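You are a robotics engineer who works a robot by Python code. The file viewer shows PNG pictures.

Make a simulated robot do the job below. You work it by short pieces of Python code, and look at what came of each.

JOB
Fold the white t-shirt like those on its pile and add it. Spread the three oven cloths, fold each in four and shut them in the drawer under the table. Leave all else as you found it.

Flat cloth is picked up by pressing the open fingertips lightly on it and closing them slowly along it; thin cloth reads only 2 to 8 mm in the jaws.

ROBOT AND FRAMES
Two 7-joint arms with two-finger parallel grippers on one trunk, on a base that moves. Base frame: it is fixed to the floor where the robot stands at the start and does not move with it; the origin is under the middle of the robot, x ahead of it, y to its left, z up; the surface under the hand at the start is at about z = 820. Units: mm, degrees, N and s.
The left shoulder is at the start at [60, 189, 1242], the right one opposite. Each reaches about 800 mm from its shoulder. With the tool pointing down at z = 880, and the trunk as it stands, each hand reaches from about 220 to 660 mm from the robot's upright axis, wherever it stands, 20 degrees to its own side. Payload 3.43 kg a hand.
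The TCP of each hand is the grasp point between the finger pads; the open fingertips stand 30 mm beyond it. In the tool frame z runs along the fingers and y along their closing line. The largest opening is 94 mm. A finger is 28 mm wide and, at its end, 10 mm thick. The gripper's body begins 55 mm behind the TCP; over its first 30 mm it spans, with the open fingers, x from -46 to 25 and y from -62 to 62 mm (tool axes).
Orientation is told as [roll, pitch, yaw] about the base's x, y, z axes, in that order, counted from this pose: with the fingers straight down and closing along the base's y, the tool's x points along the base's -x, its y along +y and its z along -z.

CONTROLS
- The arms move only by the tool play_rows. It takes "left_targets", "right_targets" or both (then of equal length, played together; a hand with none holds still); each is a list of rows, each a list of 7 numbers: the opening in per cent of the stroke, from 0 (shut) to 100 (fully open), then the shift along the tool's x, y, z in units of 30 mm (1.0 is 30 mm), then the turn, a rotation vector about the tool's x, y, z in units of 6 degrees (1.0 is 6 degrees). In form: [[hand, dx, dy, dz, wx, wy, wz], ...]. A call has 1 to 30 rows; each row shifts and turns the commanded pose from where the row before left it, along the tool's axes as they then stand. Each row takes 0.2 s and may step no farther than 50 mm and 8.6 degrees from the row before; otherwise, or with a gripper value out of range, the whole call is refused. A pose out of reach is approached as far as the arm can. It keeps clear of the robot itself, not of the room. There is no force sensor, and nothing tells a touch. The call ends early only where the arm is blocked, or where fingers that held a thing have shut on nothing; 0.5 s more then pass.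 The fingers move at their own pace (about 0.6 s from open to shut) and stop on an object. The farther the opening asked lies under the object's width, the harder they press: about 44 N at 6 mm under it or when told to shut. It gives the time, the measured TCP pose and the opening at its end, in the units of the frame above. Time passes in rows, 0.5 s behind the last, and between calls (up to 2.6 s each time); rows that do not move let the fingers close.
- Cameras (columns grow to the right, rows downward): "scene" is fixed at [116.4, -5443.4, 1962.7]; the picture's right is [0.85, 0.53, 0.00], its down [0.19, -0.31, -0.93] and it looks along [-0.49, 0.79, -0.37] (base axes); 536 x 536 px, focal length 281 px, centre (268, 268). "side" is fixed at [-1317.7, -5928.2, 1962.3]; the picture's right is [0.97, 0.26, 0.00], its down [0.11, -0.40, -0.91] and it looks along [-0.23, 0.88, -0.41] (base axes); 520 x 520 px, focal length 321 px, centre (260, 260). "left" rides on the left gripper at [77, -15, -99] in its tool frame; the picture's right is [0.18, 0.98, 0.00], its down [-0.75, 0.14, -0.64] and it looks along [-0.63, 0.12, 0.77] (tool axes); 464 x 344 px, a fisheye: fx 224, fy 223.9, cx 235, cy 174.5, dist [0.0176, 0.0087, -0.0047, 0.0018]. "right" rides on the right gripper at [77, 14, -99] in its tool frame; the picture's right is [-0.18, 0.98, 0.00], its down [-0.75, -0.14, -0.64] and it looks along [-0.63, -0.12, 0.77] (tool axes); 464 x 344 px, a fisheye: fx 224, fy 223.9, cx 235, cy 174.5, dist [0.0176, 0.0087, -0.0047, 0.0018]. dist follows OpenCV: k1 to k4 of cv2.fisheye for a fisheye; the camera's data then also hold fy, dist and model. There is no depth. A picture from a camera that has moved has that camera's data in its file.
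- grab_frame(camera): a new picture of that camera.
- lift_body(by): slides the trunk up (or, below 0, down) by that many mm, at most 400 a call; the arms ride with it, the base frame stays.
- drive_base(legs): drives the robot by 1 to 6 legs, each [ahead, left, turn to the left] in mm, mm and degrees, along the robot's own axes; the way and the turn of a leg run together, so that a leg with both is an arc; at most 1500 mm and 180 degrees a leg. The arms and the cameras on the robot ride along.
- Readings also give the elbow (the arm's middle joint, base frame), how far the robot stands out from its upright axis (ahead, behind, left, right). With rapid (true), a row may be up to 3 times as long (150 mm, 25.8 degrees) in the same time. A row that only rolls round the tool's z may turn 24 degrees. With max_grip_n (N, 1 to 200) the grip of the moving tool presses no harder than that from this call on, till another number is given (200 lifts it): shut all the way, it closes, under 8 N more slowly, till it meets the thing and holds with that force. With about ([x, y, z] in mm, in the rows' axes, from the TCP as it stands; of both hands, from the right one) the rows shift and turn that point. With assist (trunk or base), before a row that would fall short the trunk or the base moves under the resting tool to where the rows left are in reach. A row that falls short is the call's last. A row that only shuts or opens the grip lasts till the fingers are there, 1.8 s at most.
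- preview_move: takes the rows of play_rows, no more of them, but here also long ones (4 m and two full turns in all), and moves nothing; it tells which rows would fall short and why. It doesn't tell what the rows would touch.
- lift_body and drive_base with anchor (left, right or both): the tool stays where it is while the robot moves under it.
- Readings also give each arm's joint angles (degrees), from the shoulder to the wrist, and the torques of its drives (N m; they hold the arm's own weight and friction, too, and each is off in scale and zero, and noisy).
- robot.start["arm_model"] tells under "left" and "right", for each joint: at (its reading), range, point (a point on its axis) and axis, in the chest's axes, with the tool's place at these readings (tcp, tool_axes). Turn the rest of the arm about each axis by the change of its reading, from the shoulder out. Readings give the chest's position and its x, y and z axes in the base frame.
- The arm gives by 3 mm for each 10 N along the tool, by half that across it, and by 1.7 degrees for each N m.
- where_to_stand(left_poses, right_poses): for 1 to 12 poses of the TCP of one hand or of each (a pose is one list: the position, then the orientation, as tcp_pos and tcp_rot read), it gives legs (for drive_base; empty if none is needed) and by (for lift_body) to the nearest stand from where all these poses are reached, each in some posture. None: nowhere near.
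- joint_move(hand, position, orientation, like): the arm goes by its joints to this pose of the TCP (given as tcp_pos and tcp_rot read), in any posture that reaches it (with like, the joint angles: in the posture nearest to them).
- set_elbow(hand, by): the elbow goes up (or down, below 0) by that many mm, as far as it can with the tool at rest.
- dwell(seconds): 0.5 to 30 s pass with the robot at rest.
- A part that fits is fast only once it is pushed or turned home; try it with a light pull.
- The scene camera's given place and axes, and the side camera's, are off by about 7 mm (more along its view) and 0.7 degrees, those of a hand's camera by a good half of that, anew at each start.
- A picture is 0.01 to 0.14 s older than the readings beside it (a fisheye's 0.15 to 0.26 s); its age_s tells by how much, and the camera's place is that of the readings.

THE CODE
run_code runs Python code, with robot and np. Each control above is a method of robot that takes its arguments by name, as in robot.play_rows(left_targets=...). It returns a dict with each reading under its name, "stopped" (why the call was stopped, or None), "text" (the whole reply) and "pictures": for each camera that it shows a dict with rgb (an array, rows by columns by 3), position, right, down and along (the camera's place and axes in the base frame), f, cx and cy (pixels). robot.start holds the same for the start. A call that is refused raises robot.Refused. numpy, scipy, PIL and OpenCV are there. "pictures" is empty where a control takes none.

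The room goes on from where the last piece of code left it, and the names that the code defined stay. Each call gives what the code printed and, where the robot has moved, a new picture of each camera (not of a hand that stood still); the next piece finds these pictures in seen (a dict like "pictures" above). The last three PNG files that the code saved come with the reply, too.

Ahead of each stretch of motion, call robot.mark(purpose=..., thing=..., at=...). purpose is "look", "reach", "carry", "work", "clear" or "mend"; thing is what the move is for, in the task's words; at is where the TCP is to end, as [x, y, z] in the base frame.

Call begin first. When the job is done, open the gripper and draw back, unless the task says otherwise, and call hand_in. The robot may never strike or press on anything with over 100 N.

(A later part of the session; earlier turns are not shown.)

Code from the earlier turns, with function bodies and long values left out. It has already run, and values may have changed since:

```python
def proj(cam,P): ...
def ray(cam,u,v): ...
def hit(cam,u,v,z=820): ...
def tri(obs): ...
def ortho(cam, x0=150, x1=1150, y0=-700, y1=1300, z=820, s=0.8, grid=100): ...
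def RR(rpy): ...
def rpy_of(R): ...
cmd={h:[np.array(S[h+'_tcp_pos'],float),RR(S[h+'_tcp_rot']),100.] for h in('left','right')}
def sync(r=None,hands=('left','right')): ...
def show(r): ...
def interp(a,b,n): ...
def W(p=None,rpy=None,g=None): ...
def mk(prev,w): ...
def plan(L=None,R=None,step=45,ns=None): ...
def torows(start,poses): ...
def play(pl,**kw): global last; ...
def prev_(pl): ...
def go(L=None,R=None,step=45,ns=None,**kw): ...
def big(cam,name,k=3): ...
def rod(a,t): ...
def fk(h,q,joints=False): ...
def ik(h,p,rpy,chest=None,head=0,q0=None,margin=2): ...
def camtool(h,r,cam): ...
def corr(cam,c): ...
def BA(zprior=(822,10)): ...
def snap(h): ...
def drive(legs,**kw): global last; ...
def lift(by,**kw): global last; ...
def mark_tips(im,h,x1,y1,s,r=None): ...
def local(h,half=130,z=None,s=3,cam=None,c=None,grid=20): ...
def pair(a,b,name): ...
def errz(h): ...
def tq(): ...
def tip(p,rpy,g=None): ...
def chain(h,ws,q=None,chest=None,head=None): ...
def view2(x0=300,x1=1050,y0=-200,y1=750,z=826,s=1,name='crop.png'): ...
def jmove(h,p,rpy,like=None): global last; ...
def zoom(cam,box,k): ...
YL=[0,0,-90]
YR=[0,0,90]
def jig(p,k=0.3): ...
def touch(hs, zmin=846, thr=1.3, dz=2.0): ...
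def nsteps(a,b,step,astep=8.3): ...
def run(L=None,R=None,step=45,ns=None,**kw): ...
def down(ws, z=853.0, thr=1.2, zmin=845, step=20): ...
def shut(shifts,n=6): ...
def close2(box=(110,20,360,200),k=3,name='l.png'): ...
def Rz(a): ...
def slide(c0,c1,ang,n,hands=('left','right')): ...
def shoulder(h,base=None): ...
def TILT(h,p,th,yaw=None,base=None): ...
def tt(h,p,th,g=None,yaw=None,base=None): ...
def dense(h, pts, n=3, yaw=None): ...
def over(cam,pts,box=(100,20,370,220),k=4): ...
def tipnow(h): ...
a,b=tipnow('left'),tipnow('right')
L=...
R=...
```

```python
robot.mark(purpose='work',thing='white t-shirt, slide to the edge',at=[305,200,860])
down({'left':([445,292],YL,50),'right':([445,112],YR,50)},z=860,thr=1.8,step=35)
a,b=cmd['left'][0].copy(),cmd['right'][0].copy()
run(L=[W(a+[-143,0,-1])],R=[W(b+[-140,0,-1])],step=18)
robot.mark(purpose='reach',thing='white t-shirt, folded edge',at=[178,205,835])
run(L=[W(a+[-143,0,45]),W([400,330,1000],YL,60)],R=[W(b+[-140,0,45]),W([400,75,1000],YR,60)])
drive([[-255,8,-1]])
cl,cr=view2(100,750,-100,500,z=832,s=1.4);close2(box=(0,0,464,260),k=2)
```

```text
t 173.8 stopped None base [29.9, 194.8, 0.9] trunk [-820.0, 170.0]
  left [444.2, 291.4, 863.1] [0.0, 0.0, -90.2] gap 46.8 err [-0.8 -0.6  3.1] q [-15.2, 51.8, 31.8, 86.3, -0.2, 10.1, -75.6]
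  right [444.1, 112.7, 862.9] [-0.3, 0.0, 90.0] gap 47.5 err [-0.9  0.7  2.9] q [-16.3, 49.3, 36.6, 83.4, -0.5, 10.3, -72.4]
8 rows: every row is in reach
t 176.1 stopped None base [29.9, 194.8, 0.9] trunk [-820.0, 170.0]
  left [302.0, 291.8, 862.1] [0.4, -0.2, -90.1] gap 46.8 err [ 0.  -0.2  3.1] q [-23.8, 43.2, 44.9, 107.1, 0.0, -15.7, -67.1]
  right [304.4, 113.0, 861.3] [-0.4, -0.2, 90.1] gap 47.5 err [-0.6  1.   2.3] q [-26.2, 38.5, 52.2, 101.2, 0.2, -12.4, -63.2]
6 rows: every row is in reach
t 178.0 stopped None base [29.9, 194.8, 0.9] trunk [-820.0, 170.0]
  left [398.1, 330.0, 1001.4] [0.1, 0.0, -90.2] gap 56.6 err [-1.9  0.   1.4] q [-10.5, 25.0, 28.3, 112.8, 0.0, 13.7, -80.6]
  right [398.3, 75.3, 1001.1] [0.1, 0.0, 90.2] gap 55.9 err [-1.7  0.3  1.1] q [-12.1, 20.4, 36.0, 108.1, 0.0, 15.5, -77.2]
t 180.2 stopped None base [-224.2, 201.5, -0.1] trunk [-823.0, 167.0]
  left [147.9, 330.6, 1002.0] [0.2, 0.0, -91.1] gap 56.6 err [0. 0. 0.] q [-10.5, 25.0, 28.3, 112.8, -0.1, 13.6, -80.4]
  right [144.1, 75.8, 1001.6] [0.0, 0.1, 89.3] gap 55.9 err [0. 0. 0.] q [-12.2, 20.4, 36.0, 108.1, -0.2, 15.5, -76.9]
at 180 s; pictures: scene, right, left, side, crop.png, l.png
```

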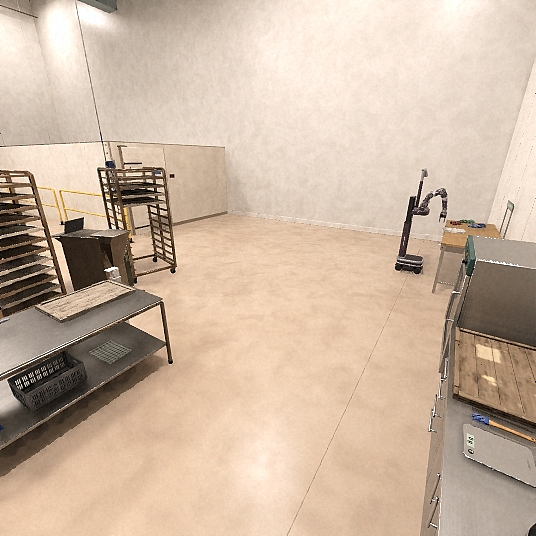

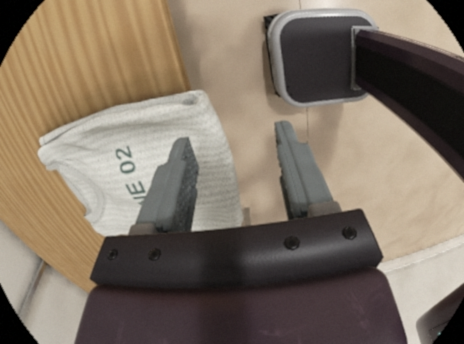

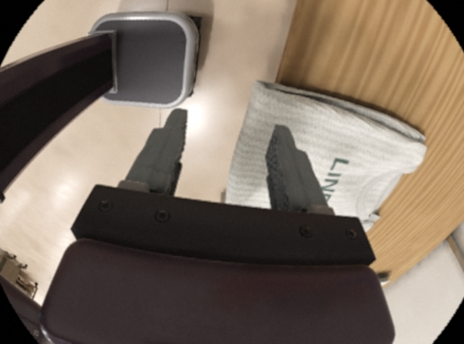

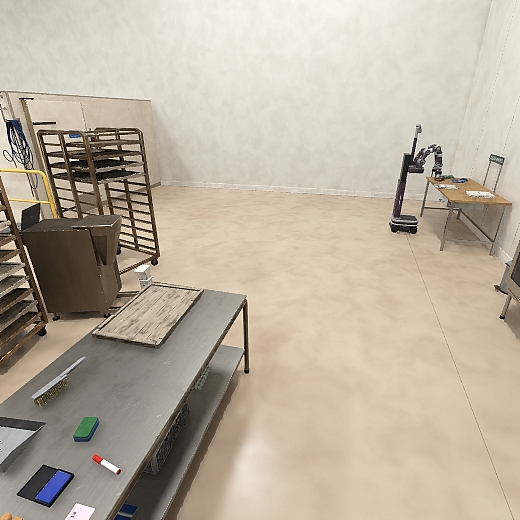

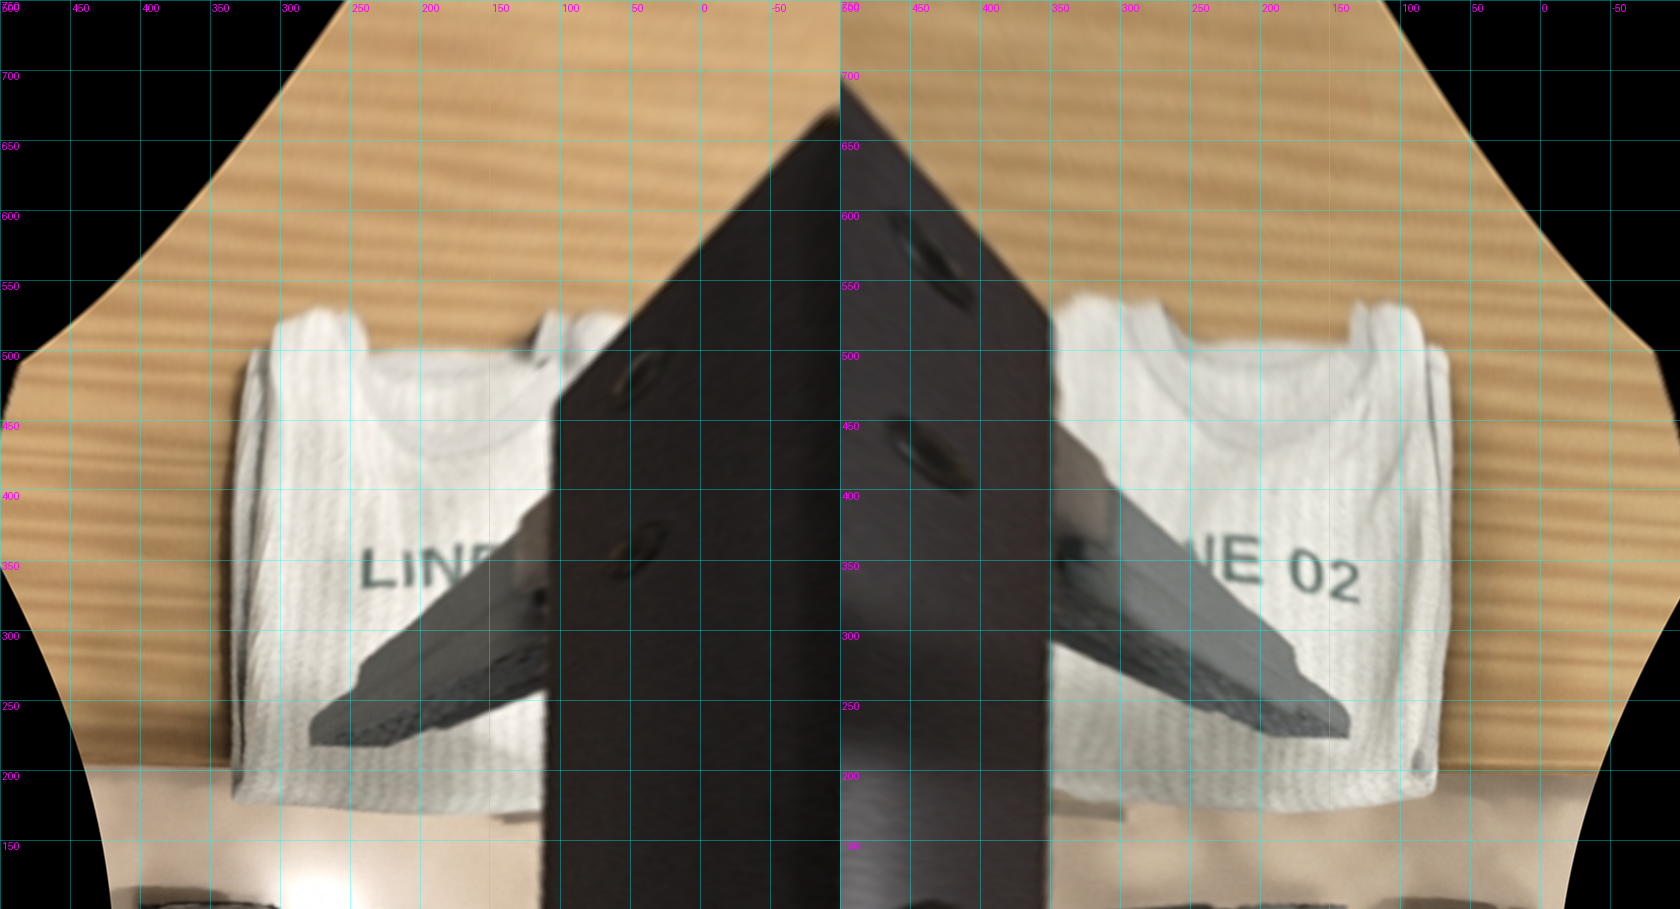

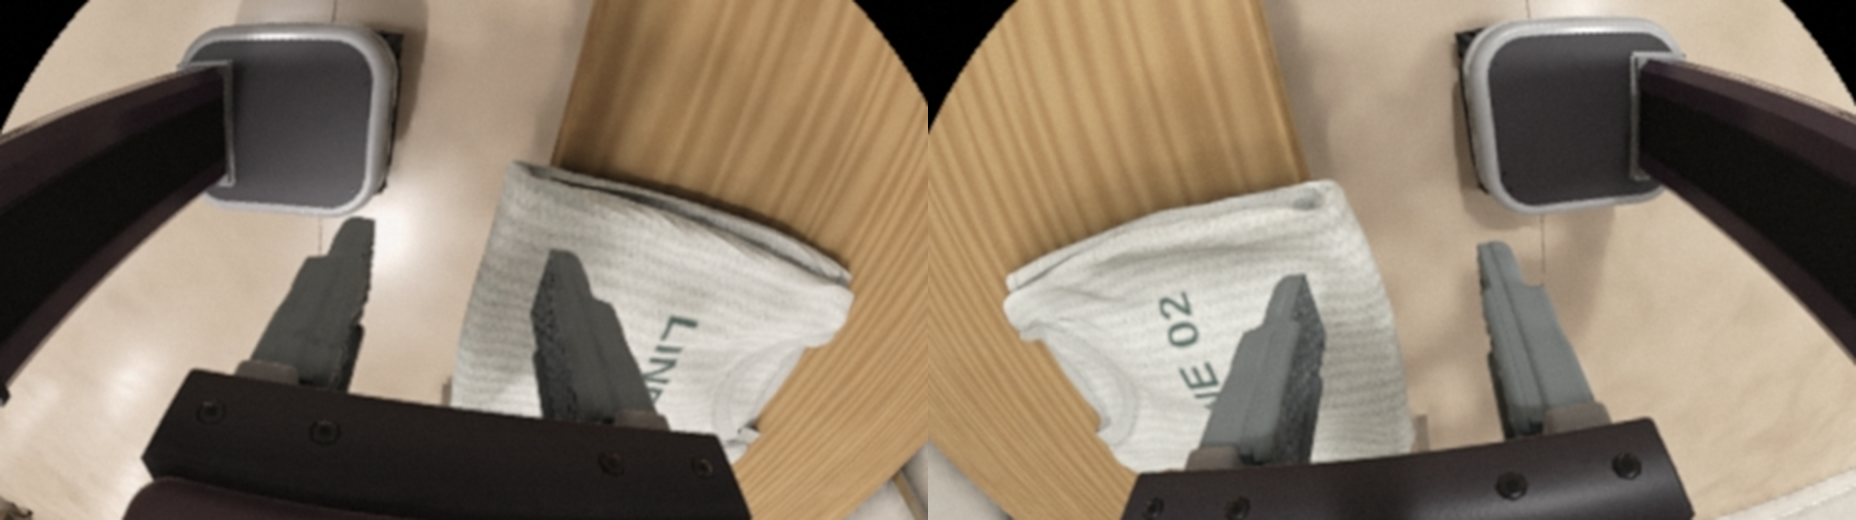

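```python
L=[tt('left',[155,315,920],30,66),tt('left',[160,311,850],53,66),tt('left',[164,310,824],56,66),tt('left',[200,304,823],62,62)]
R=[tt('right',[153,90,920],30,66),tt('right',[160,95,850],53,66),tt('right',[164,96,824],56,66),tt('right',[200,104,823],62,62)]
run(L=L,R=R,step=[40,35,15,15])
close2(box=(100,20,370,220),k=3,name='r.png')
go(L=[tt('left',[203,304,827],62,0)],R=[tt('right',[202,104,827],62,0)],ns=[5])
close2(box=(100,20,370,220),k=3)
```

```text
13 rows: every row is in reach
t 183.8 stopped None base [-224.1, 201.5, -0.1] trunk [-815.0, 175.0]
  left [175.1, 309.6, 836.4] [62.1, 0.2, -103.3] gap 59.7 err [ 0.9 -0.5 -0.7] q [-13.0, 51.0, 84.4, 61.9, -0.2, -79.4, -90.3]
  right [175.2, 98.4, 836.7] [-61.9, 0.0, 104.1] gap 60.0 err [ 0.9  0.8 -0.4] q [-15.3, 51.2, 83.2, 62.7, 1.0, -79.1, -89.7]
t 185.1 stopped None base [-224.1, 201.5, -0.1] trunk [-815.0, 175.0]
  left [177.9, 309.5, 842.8] [62.3, -0.3, -103.4] gap 8.2 err [ 0.7 -0.5  1.7] q [-12.4, 49.4, 84.4, 62.9, -1.0, -79.1, -90.1]
  right [177.4, 98.1, 842.5] [-62.5, 0.0, 104.2] gap 8.6 err [1.1 0.5 1.4] q [-14.8, 50.1, 83.3, 63.4, 0.5, -79.3, -89.8]
at 185 s; pictures: scene, right, left, side, r.png, l.png
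```

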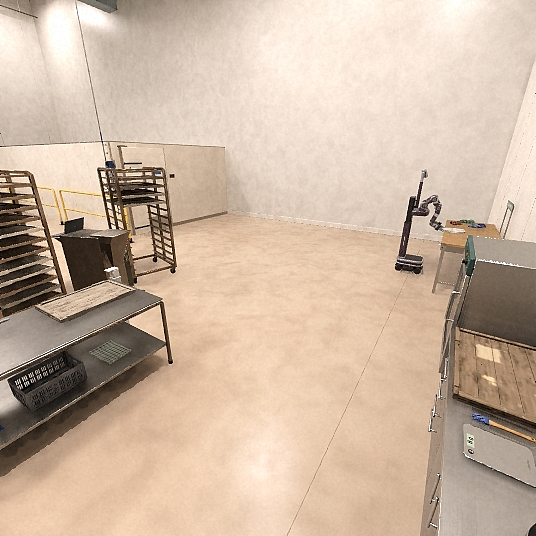

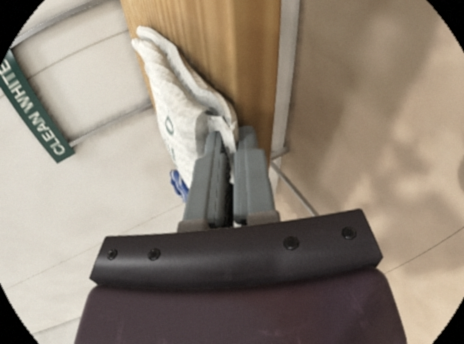

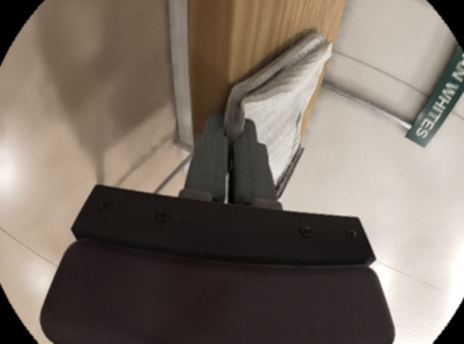

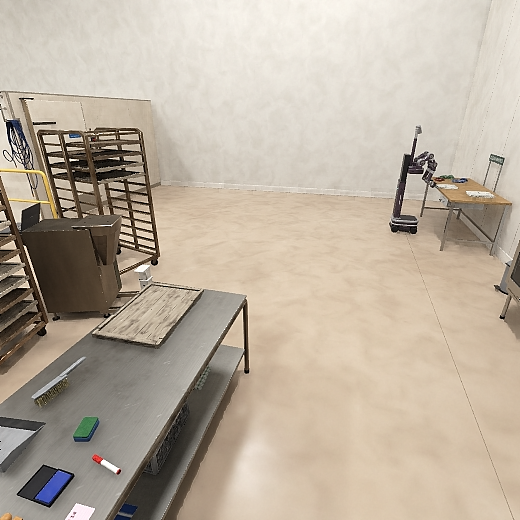

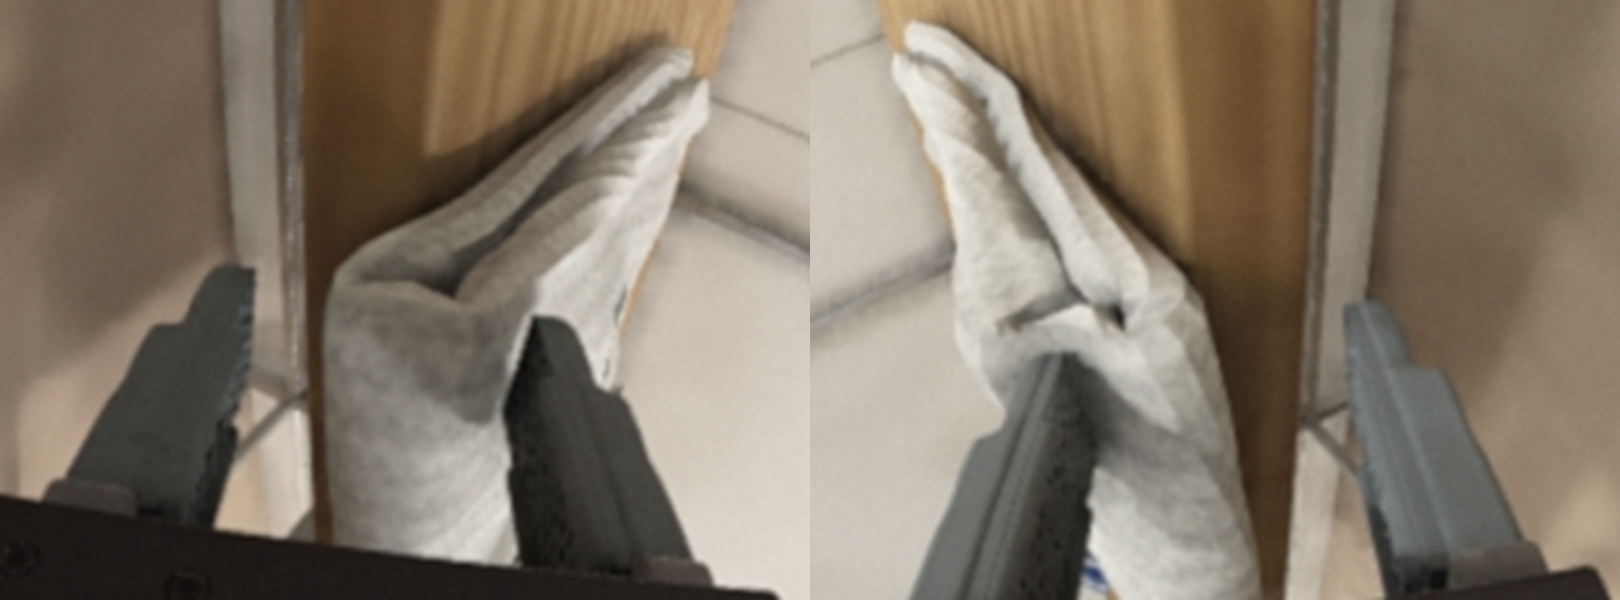

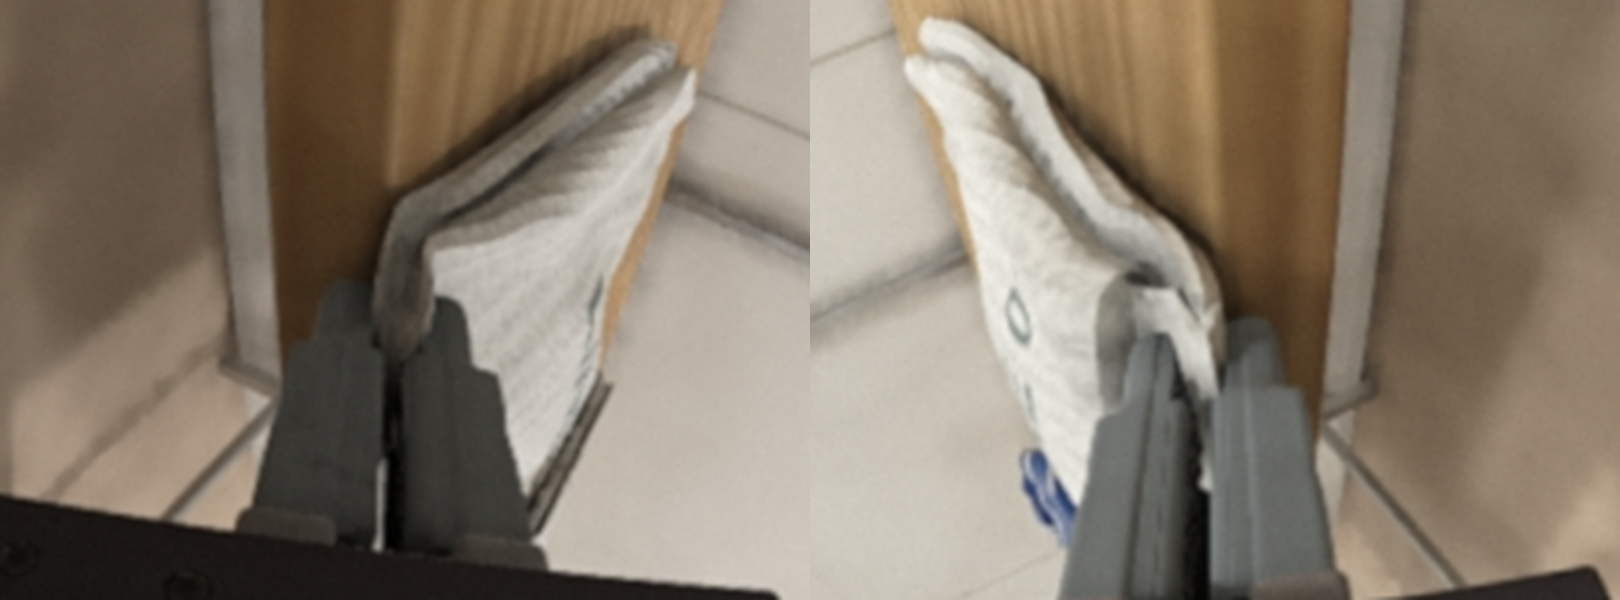

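```python
robot.mark(purpose='carry',thing='white t-shirt, to its pile',at=[525,-345,880])
L=dense('left',[([203,304,827],62,0),([215,304,880],55,0),([300,304,1050],40,0),([420,304,1215],35,0)],3)
R=dense('right',[([202,104,827],62,0),([215,103,880],55,0),([300,102,1050],40,0),([420,102,1215],35,0)],3)
chain('left',L[2::3])
run(L=L,R=R,step=32)
close2(box=(0,0,464,344),k=2)
def room(name='crop.png'):
    ims=[]
    for c,box in(('scene',(390,160,536,310)),('side',(385,115,520,265))):
        ims.append(zoom(robot.grab_frame(camera=c)['pictures'][c],box,5))
    pair(*ims,name)
room()
```

```text
left [191. 309. 897.] [  55.    0. -103.] 0.0 [-12.  31.  80.  81.  -1. -67. -90.]
left [ 281.  308. 1073.] [  40.    0. -101.] 0.0 [-10.   4.  54.  95.  -2. -12. -88.]
left [ 403.  307. 1240.] [ 35.   0. -98.] 0.0 [ -8.  19.  27.  66.   1.  33. -91.]
21 rows: every row is in reach
t 189.7 stopped None base [-224.1, 201.5, -0.1] trunk [-815.0, 175.0]
  left [404.4, 306.1, 1238.1] [34.9, 0.0, -98.4] gap 7.8 err [ 1.4 -0.4 -1.5] q [-8.2, 18.9, 25.6, 67.7, 0.1, 32.8, -90.2]
  right [405.1, 99.1, 1238.9] [-35.1, -0.2, 98.9] gap 7.8 err [ 2.1 -0.3 -0.7] q [-9.0, 20.2, 23.1, 69.1, 0.1, 32.2, -90.0]
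at 191 s; pictures: scene, right, left, side, l.png, crop.png
```

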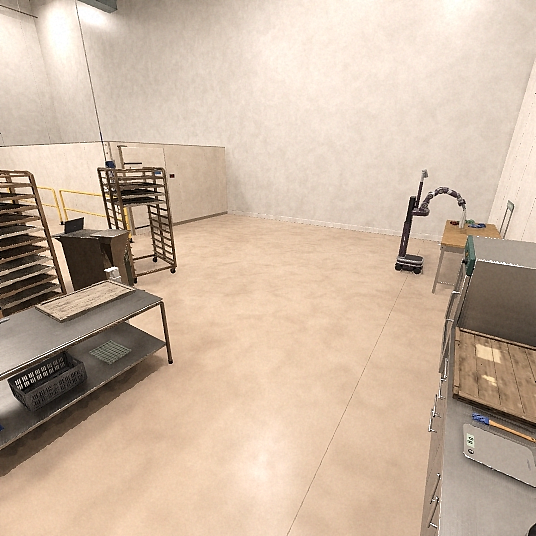

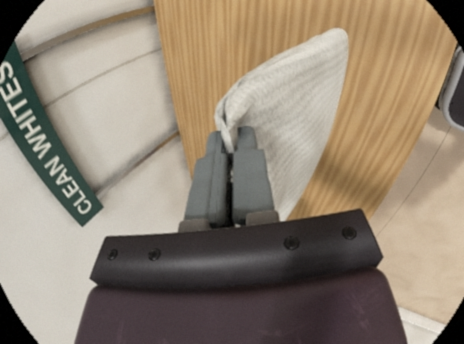

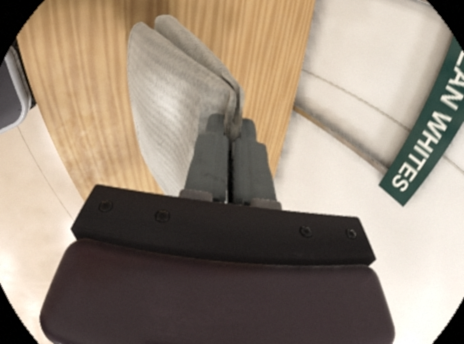

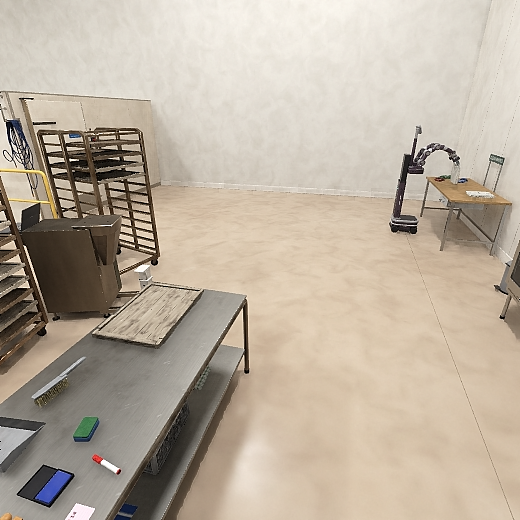

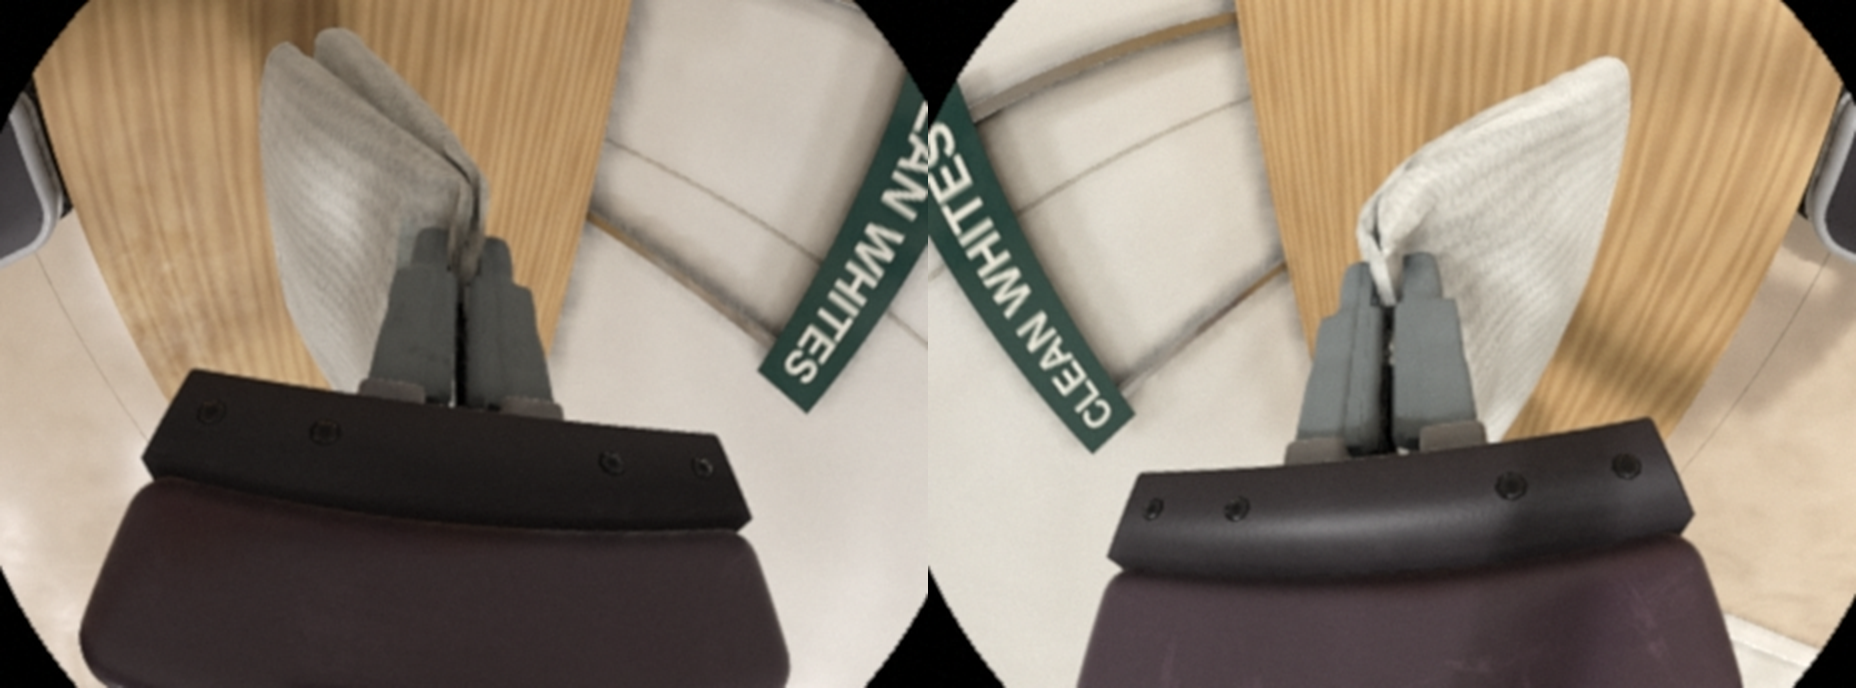

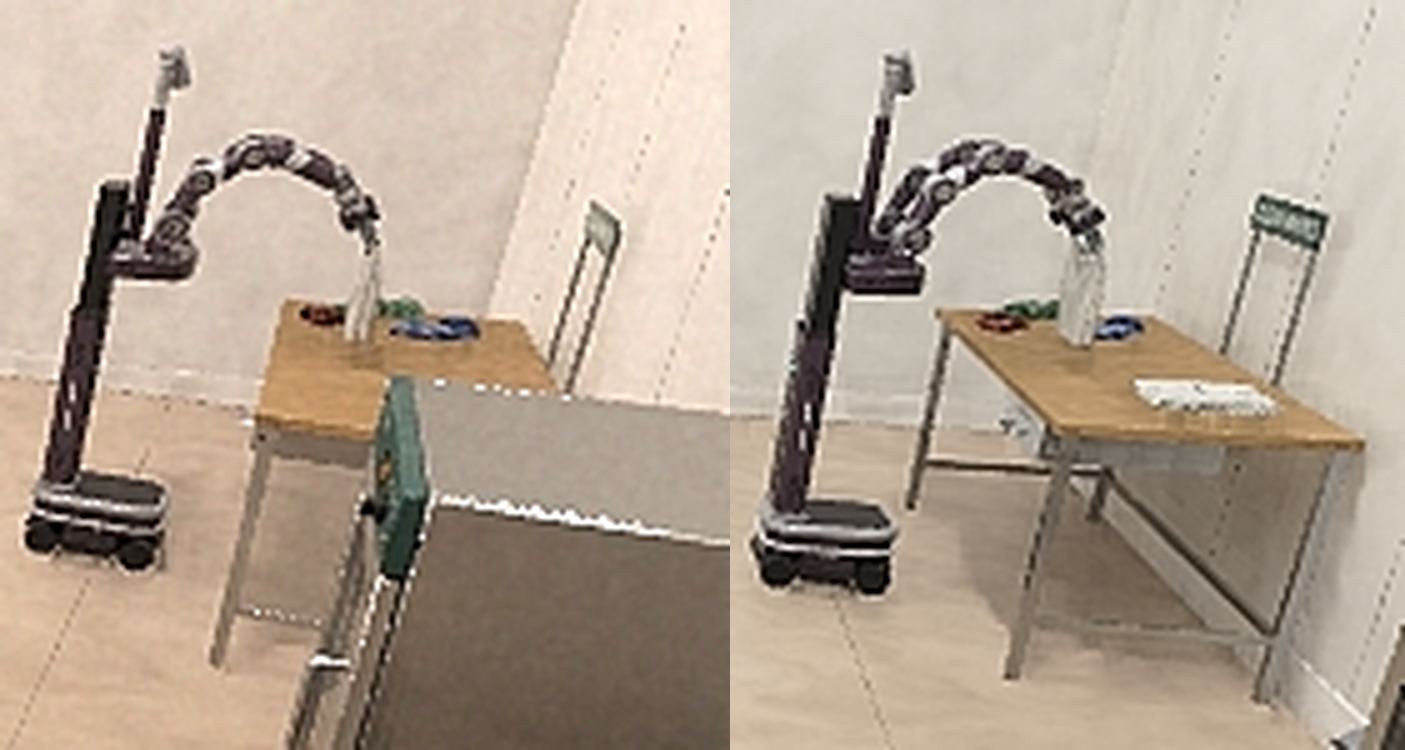

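```python
drive([[340,-550,0]])
cl,cr=view2(450,1000,-650,-50,z=850,s=1.4);close2(box=(0,0,464,344),k=2)
```

```text
t 195.3 stopped None base [122.9, -353.7, 0.1] trunk [-811.0, 179.0]
  left [751.0, -249.3, 1238.6] [34.9, 0.0, -98.2] gap 7.8 err [0. 0. 0.] q [-8.2, 19.1, 25.5, 67.5, 0.1, 32.9, -90.2]
  right [752.0, -456.2, 1238.6] [-34.7, 0.0, 99.0] gap 7.8 err [0. 0. 0.] q [-9.0, 20.6, 22.9, 68.7, -0.1, 32.9, -89.8]
at 197 s; pictures: scene, right, left, side, crop.png, l.png
```

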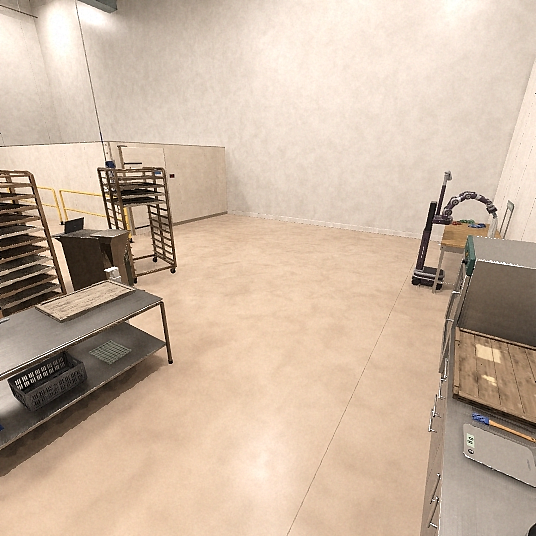

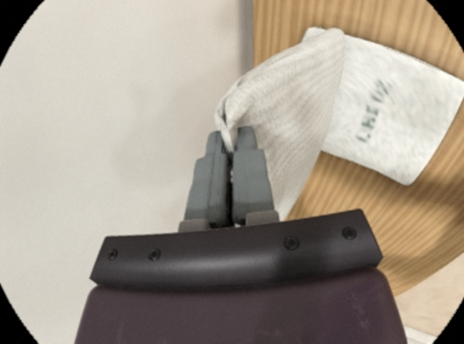

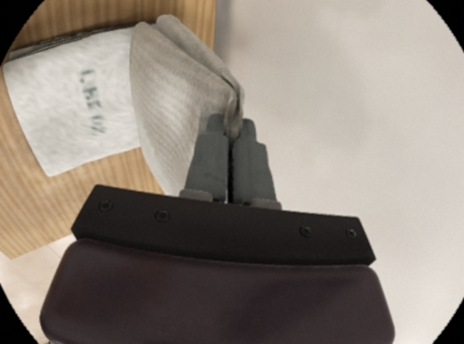

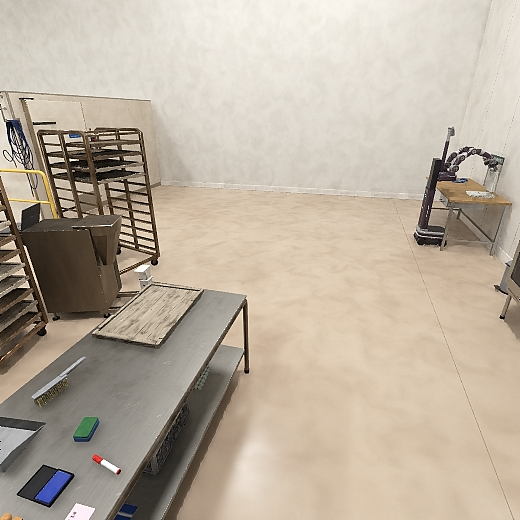

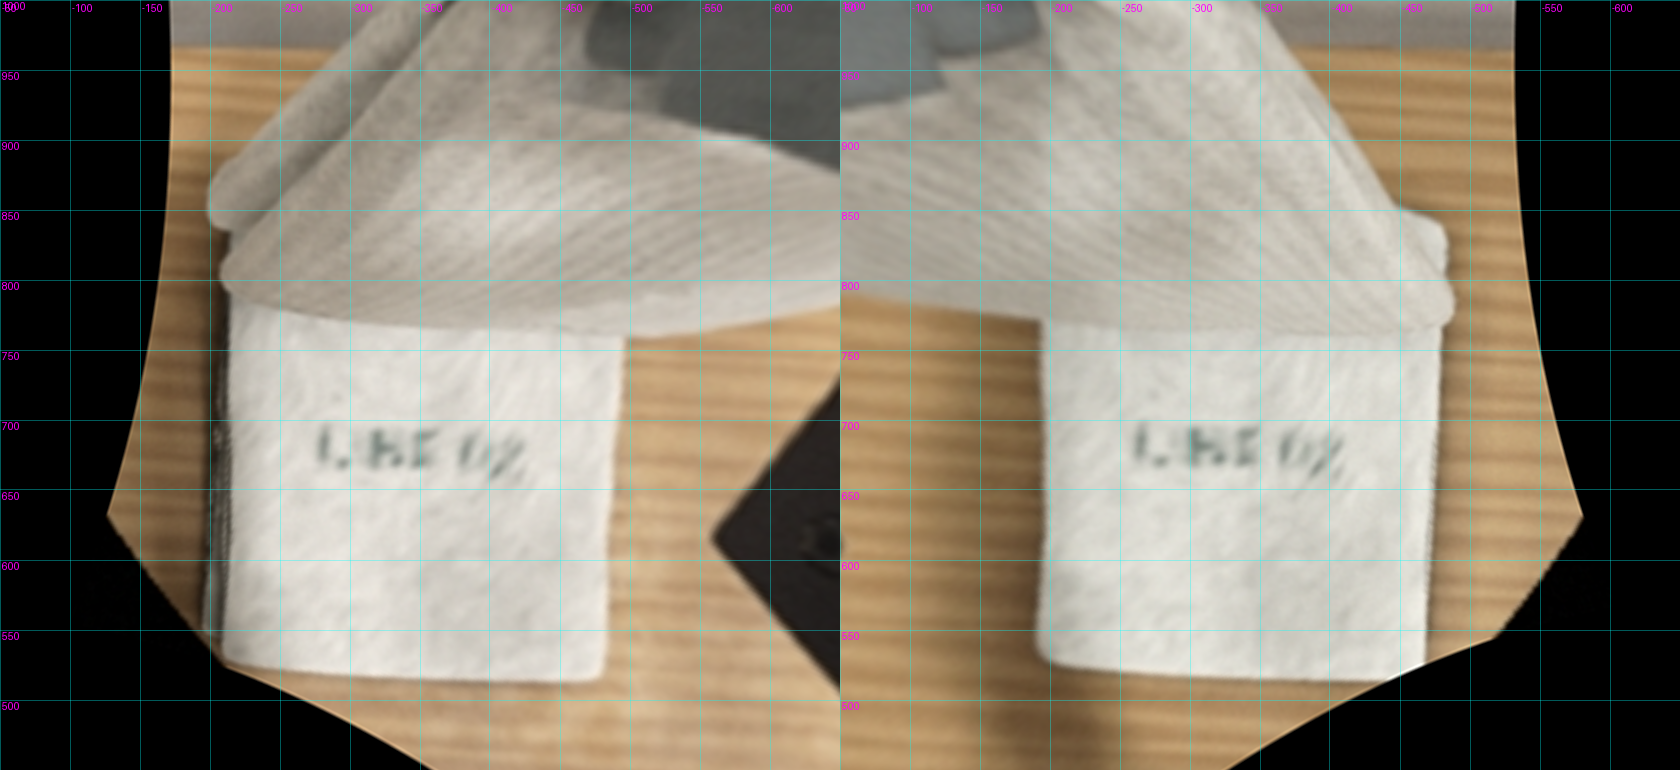

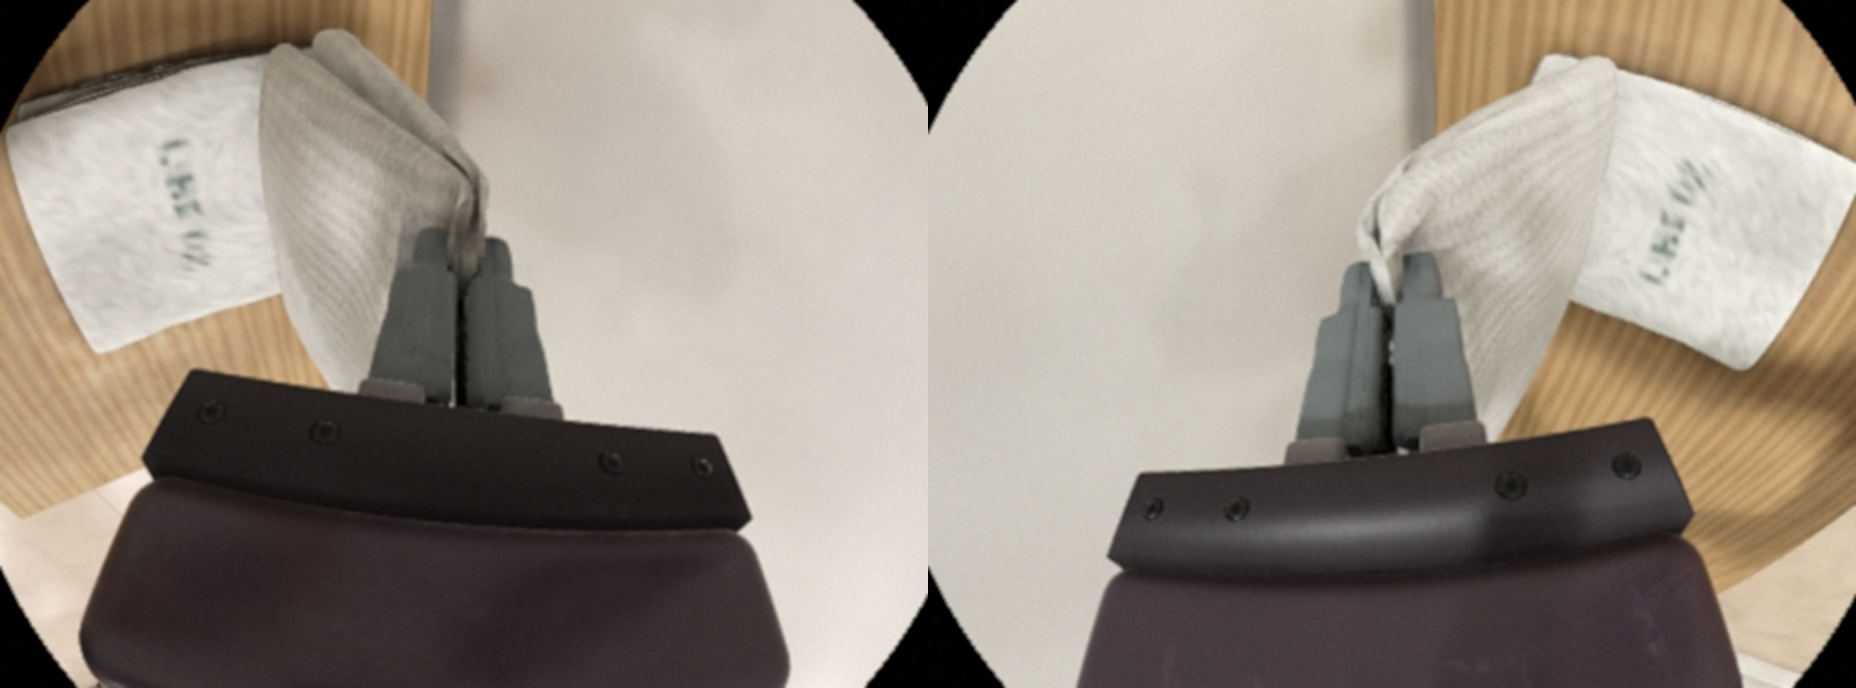

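```python
path=[([770,0,1215],35),([848,-5,1200],42),([835,-5,1158],42),([760,-3,1090],42),([680,-1,1015],45),([610,0,935],50),([575,0,895],55)]
L=dense('left',[(np.array(p)+[0,-238,0],t,0) for p,t in path],2)
R=dense('right',[(np.array(p)+[-3,-441,0],t,0) for p,t in path],2)
chain('left',L[1::2])
run(L=L,R=R,step=26)
cl,cr=view2(450,1000,-650,-50,z=860,s=1.4);close2(box=(0,0,464,260),k=2)
```

```text
left [ 828. -241. 1222.] [ 42.   0. -97.] 0.0 [ -6.  35.  21.  53.   1.  29. -91.]
left [ 815. -241. 1180.] [ 42.  -0. -97.] 0.0 [ -6.  33.  26.  58.   1.  21. -92.]
left [ 740. -238. 1112.] [ 42.   0. -98.] 0.0 [ -7.  17.  47.  71.   9.   3. -99.]
left [ 659. -236. 1036.] [ 45.  -0. -98.] 0.0 [ -8.  10.  61.  84.  -2. -21. -89.]
left [ 587. -234.  954.] [  50.   -0. -100.] 0.0 [ -9.  15.  76.  85.  -1. -47. -90.]
left [ 551. -233.  912.] [  55.    0. -101.] 0.0 [ -9.  24.  85.  79.  -1. -62. -90.]
26 rows: every row is in reach
t 202.6 stopped None base [122.9, -353.6, 0.1] trunk [-811.0, 179.0]
  left [549.6, -232.2, 912.5] [55.0, -0.1, -100.4] gap 7.7 err [-1.2  1.3  0.3] q [-9.7, 23.6, 83.4, 81.0, -0.8, -63.1, -90.0]
  right [547.6, -446.5, 912.9] [-54.9, -0.1, 104.4] gap 7.7 err [-0.6  0.7  0.7] q [-16.0, 23.8, 82.8, 80.4, 1.5, -62.1, -89.7]
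at 203 s; pictures: scene, right, left, side, crop.png, l.png
```

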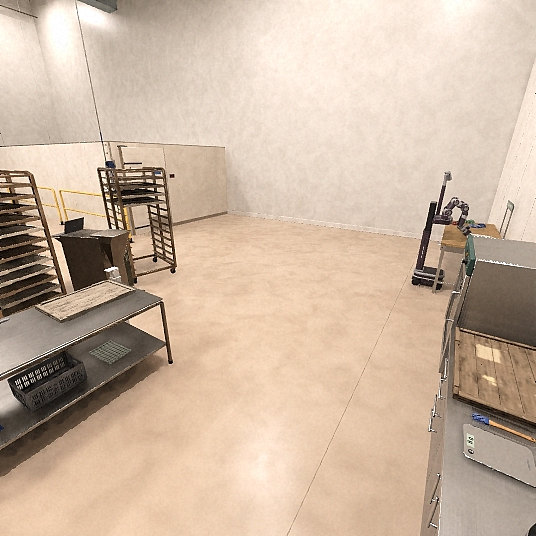

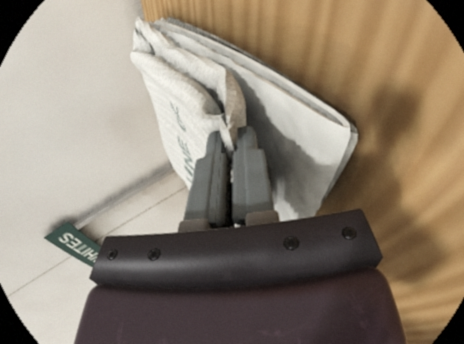

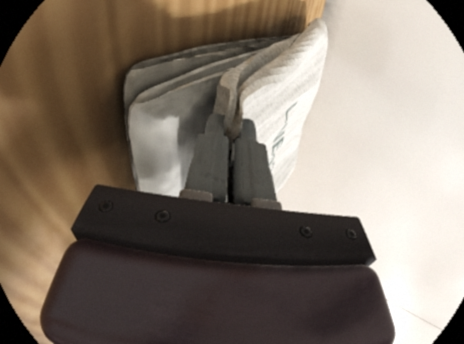

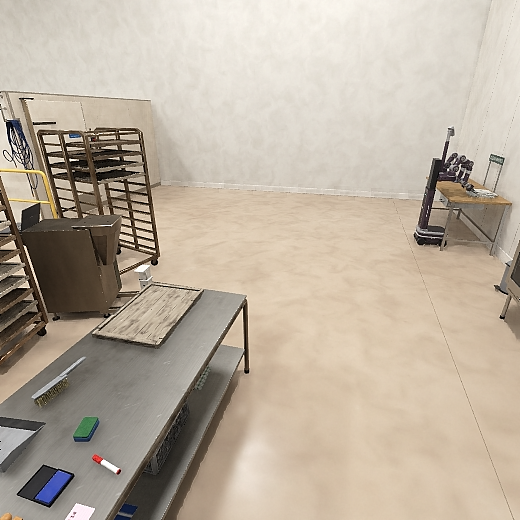

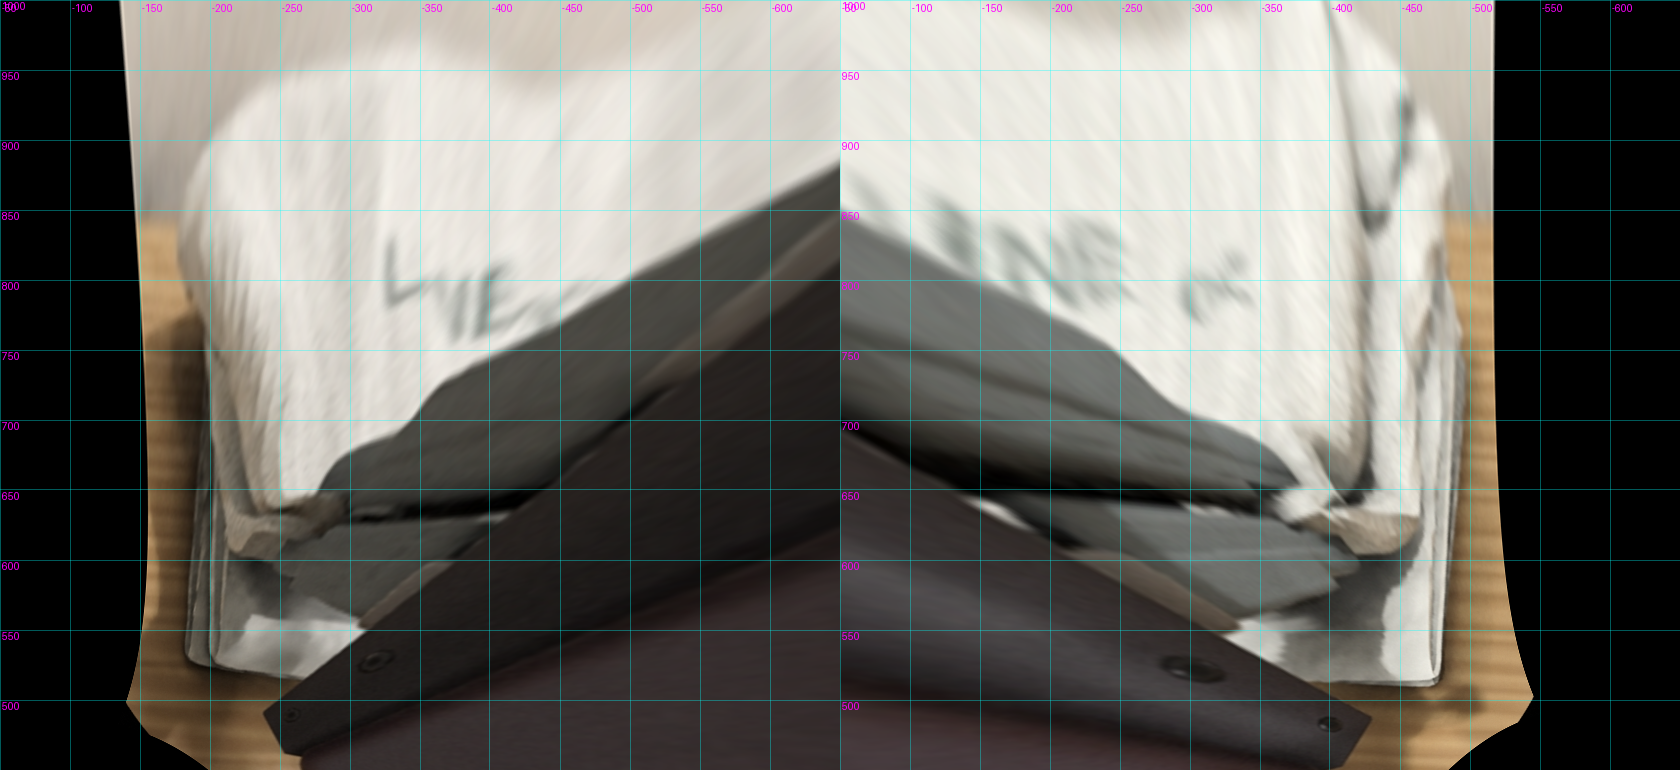

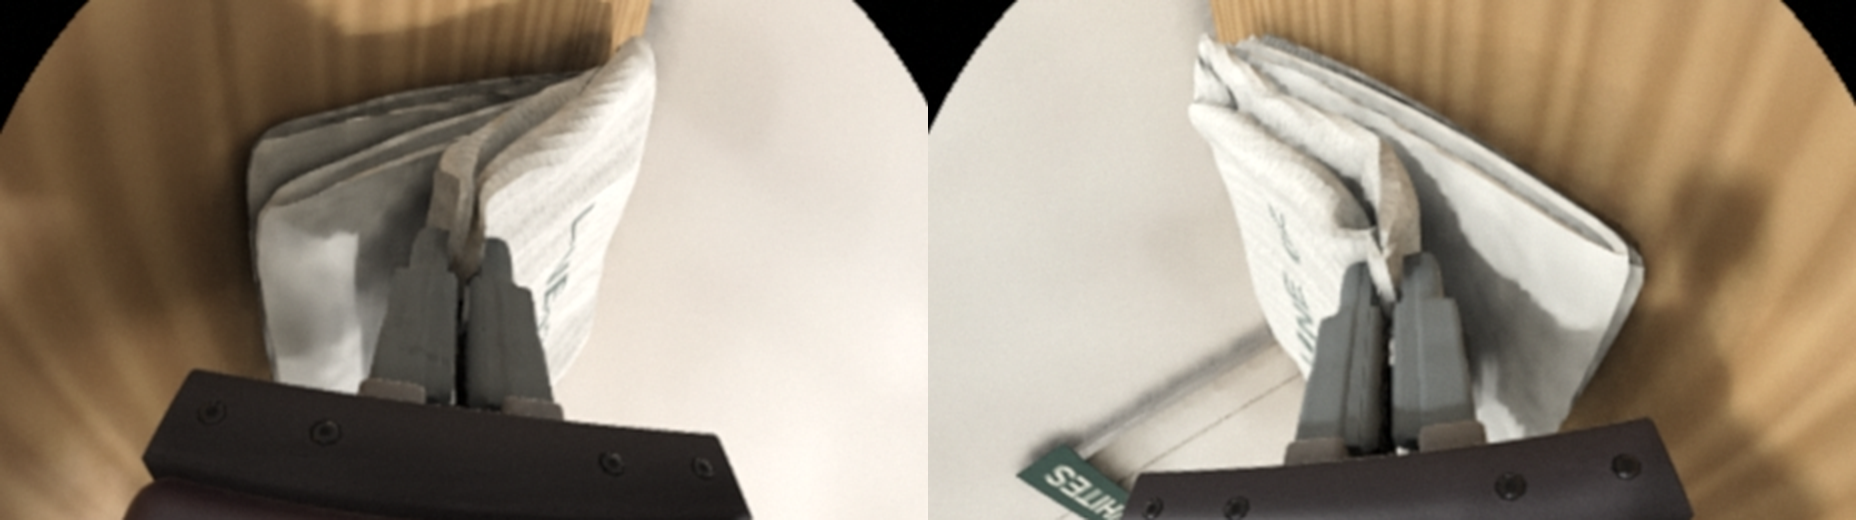

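```python
sd=robot.grab_frame(camera='side')['pictures']['side']
zoom(sd,(440,150,520,215),14).save('crop.png')
pair(zoom(cl,(200,0,350,190),5),zoom(cr,(110,0,260,190),5),'l.png')
print(cl['position'],cr['position'])
for nm,c,uv in [('Lfar',cl,(322,22)),('Lfar2',cl,(326,45)),('Rfar',cr,(138,18)),('Rfar2',cr,(132,55))]:
    print(nm,[np.round(hit(c,*uv,z)) for z in (850,870,890)])
```

```text
[ 476.56634736 -142.17680823  961.02884306] [ 482.65913229 -545.06715591  955.29617212]
Lfar [array([ 888., -187.,  850.]), array([ 814., -179.,  870.]), array([ 740., -171.,  890.])]
Lfar2 [array([ 963., -241.,  850.]), array([ 876., -223.,  870.]), array([ 788., -205.,  890.])]
Rfar [array([ 929., -478.,  850.]), array([ 844., -491.,  870.]), array([ 759., -503.,  890.])]
Rfar2 [array([1103., -358.,  850.]), array([ 986., -394.,  870.]), array([ 868., -429.,  890.])]
at 203 s; pictures: crop.png, l.png
```

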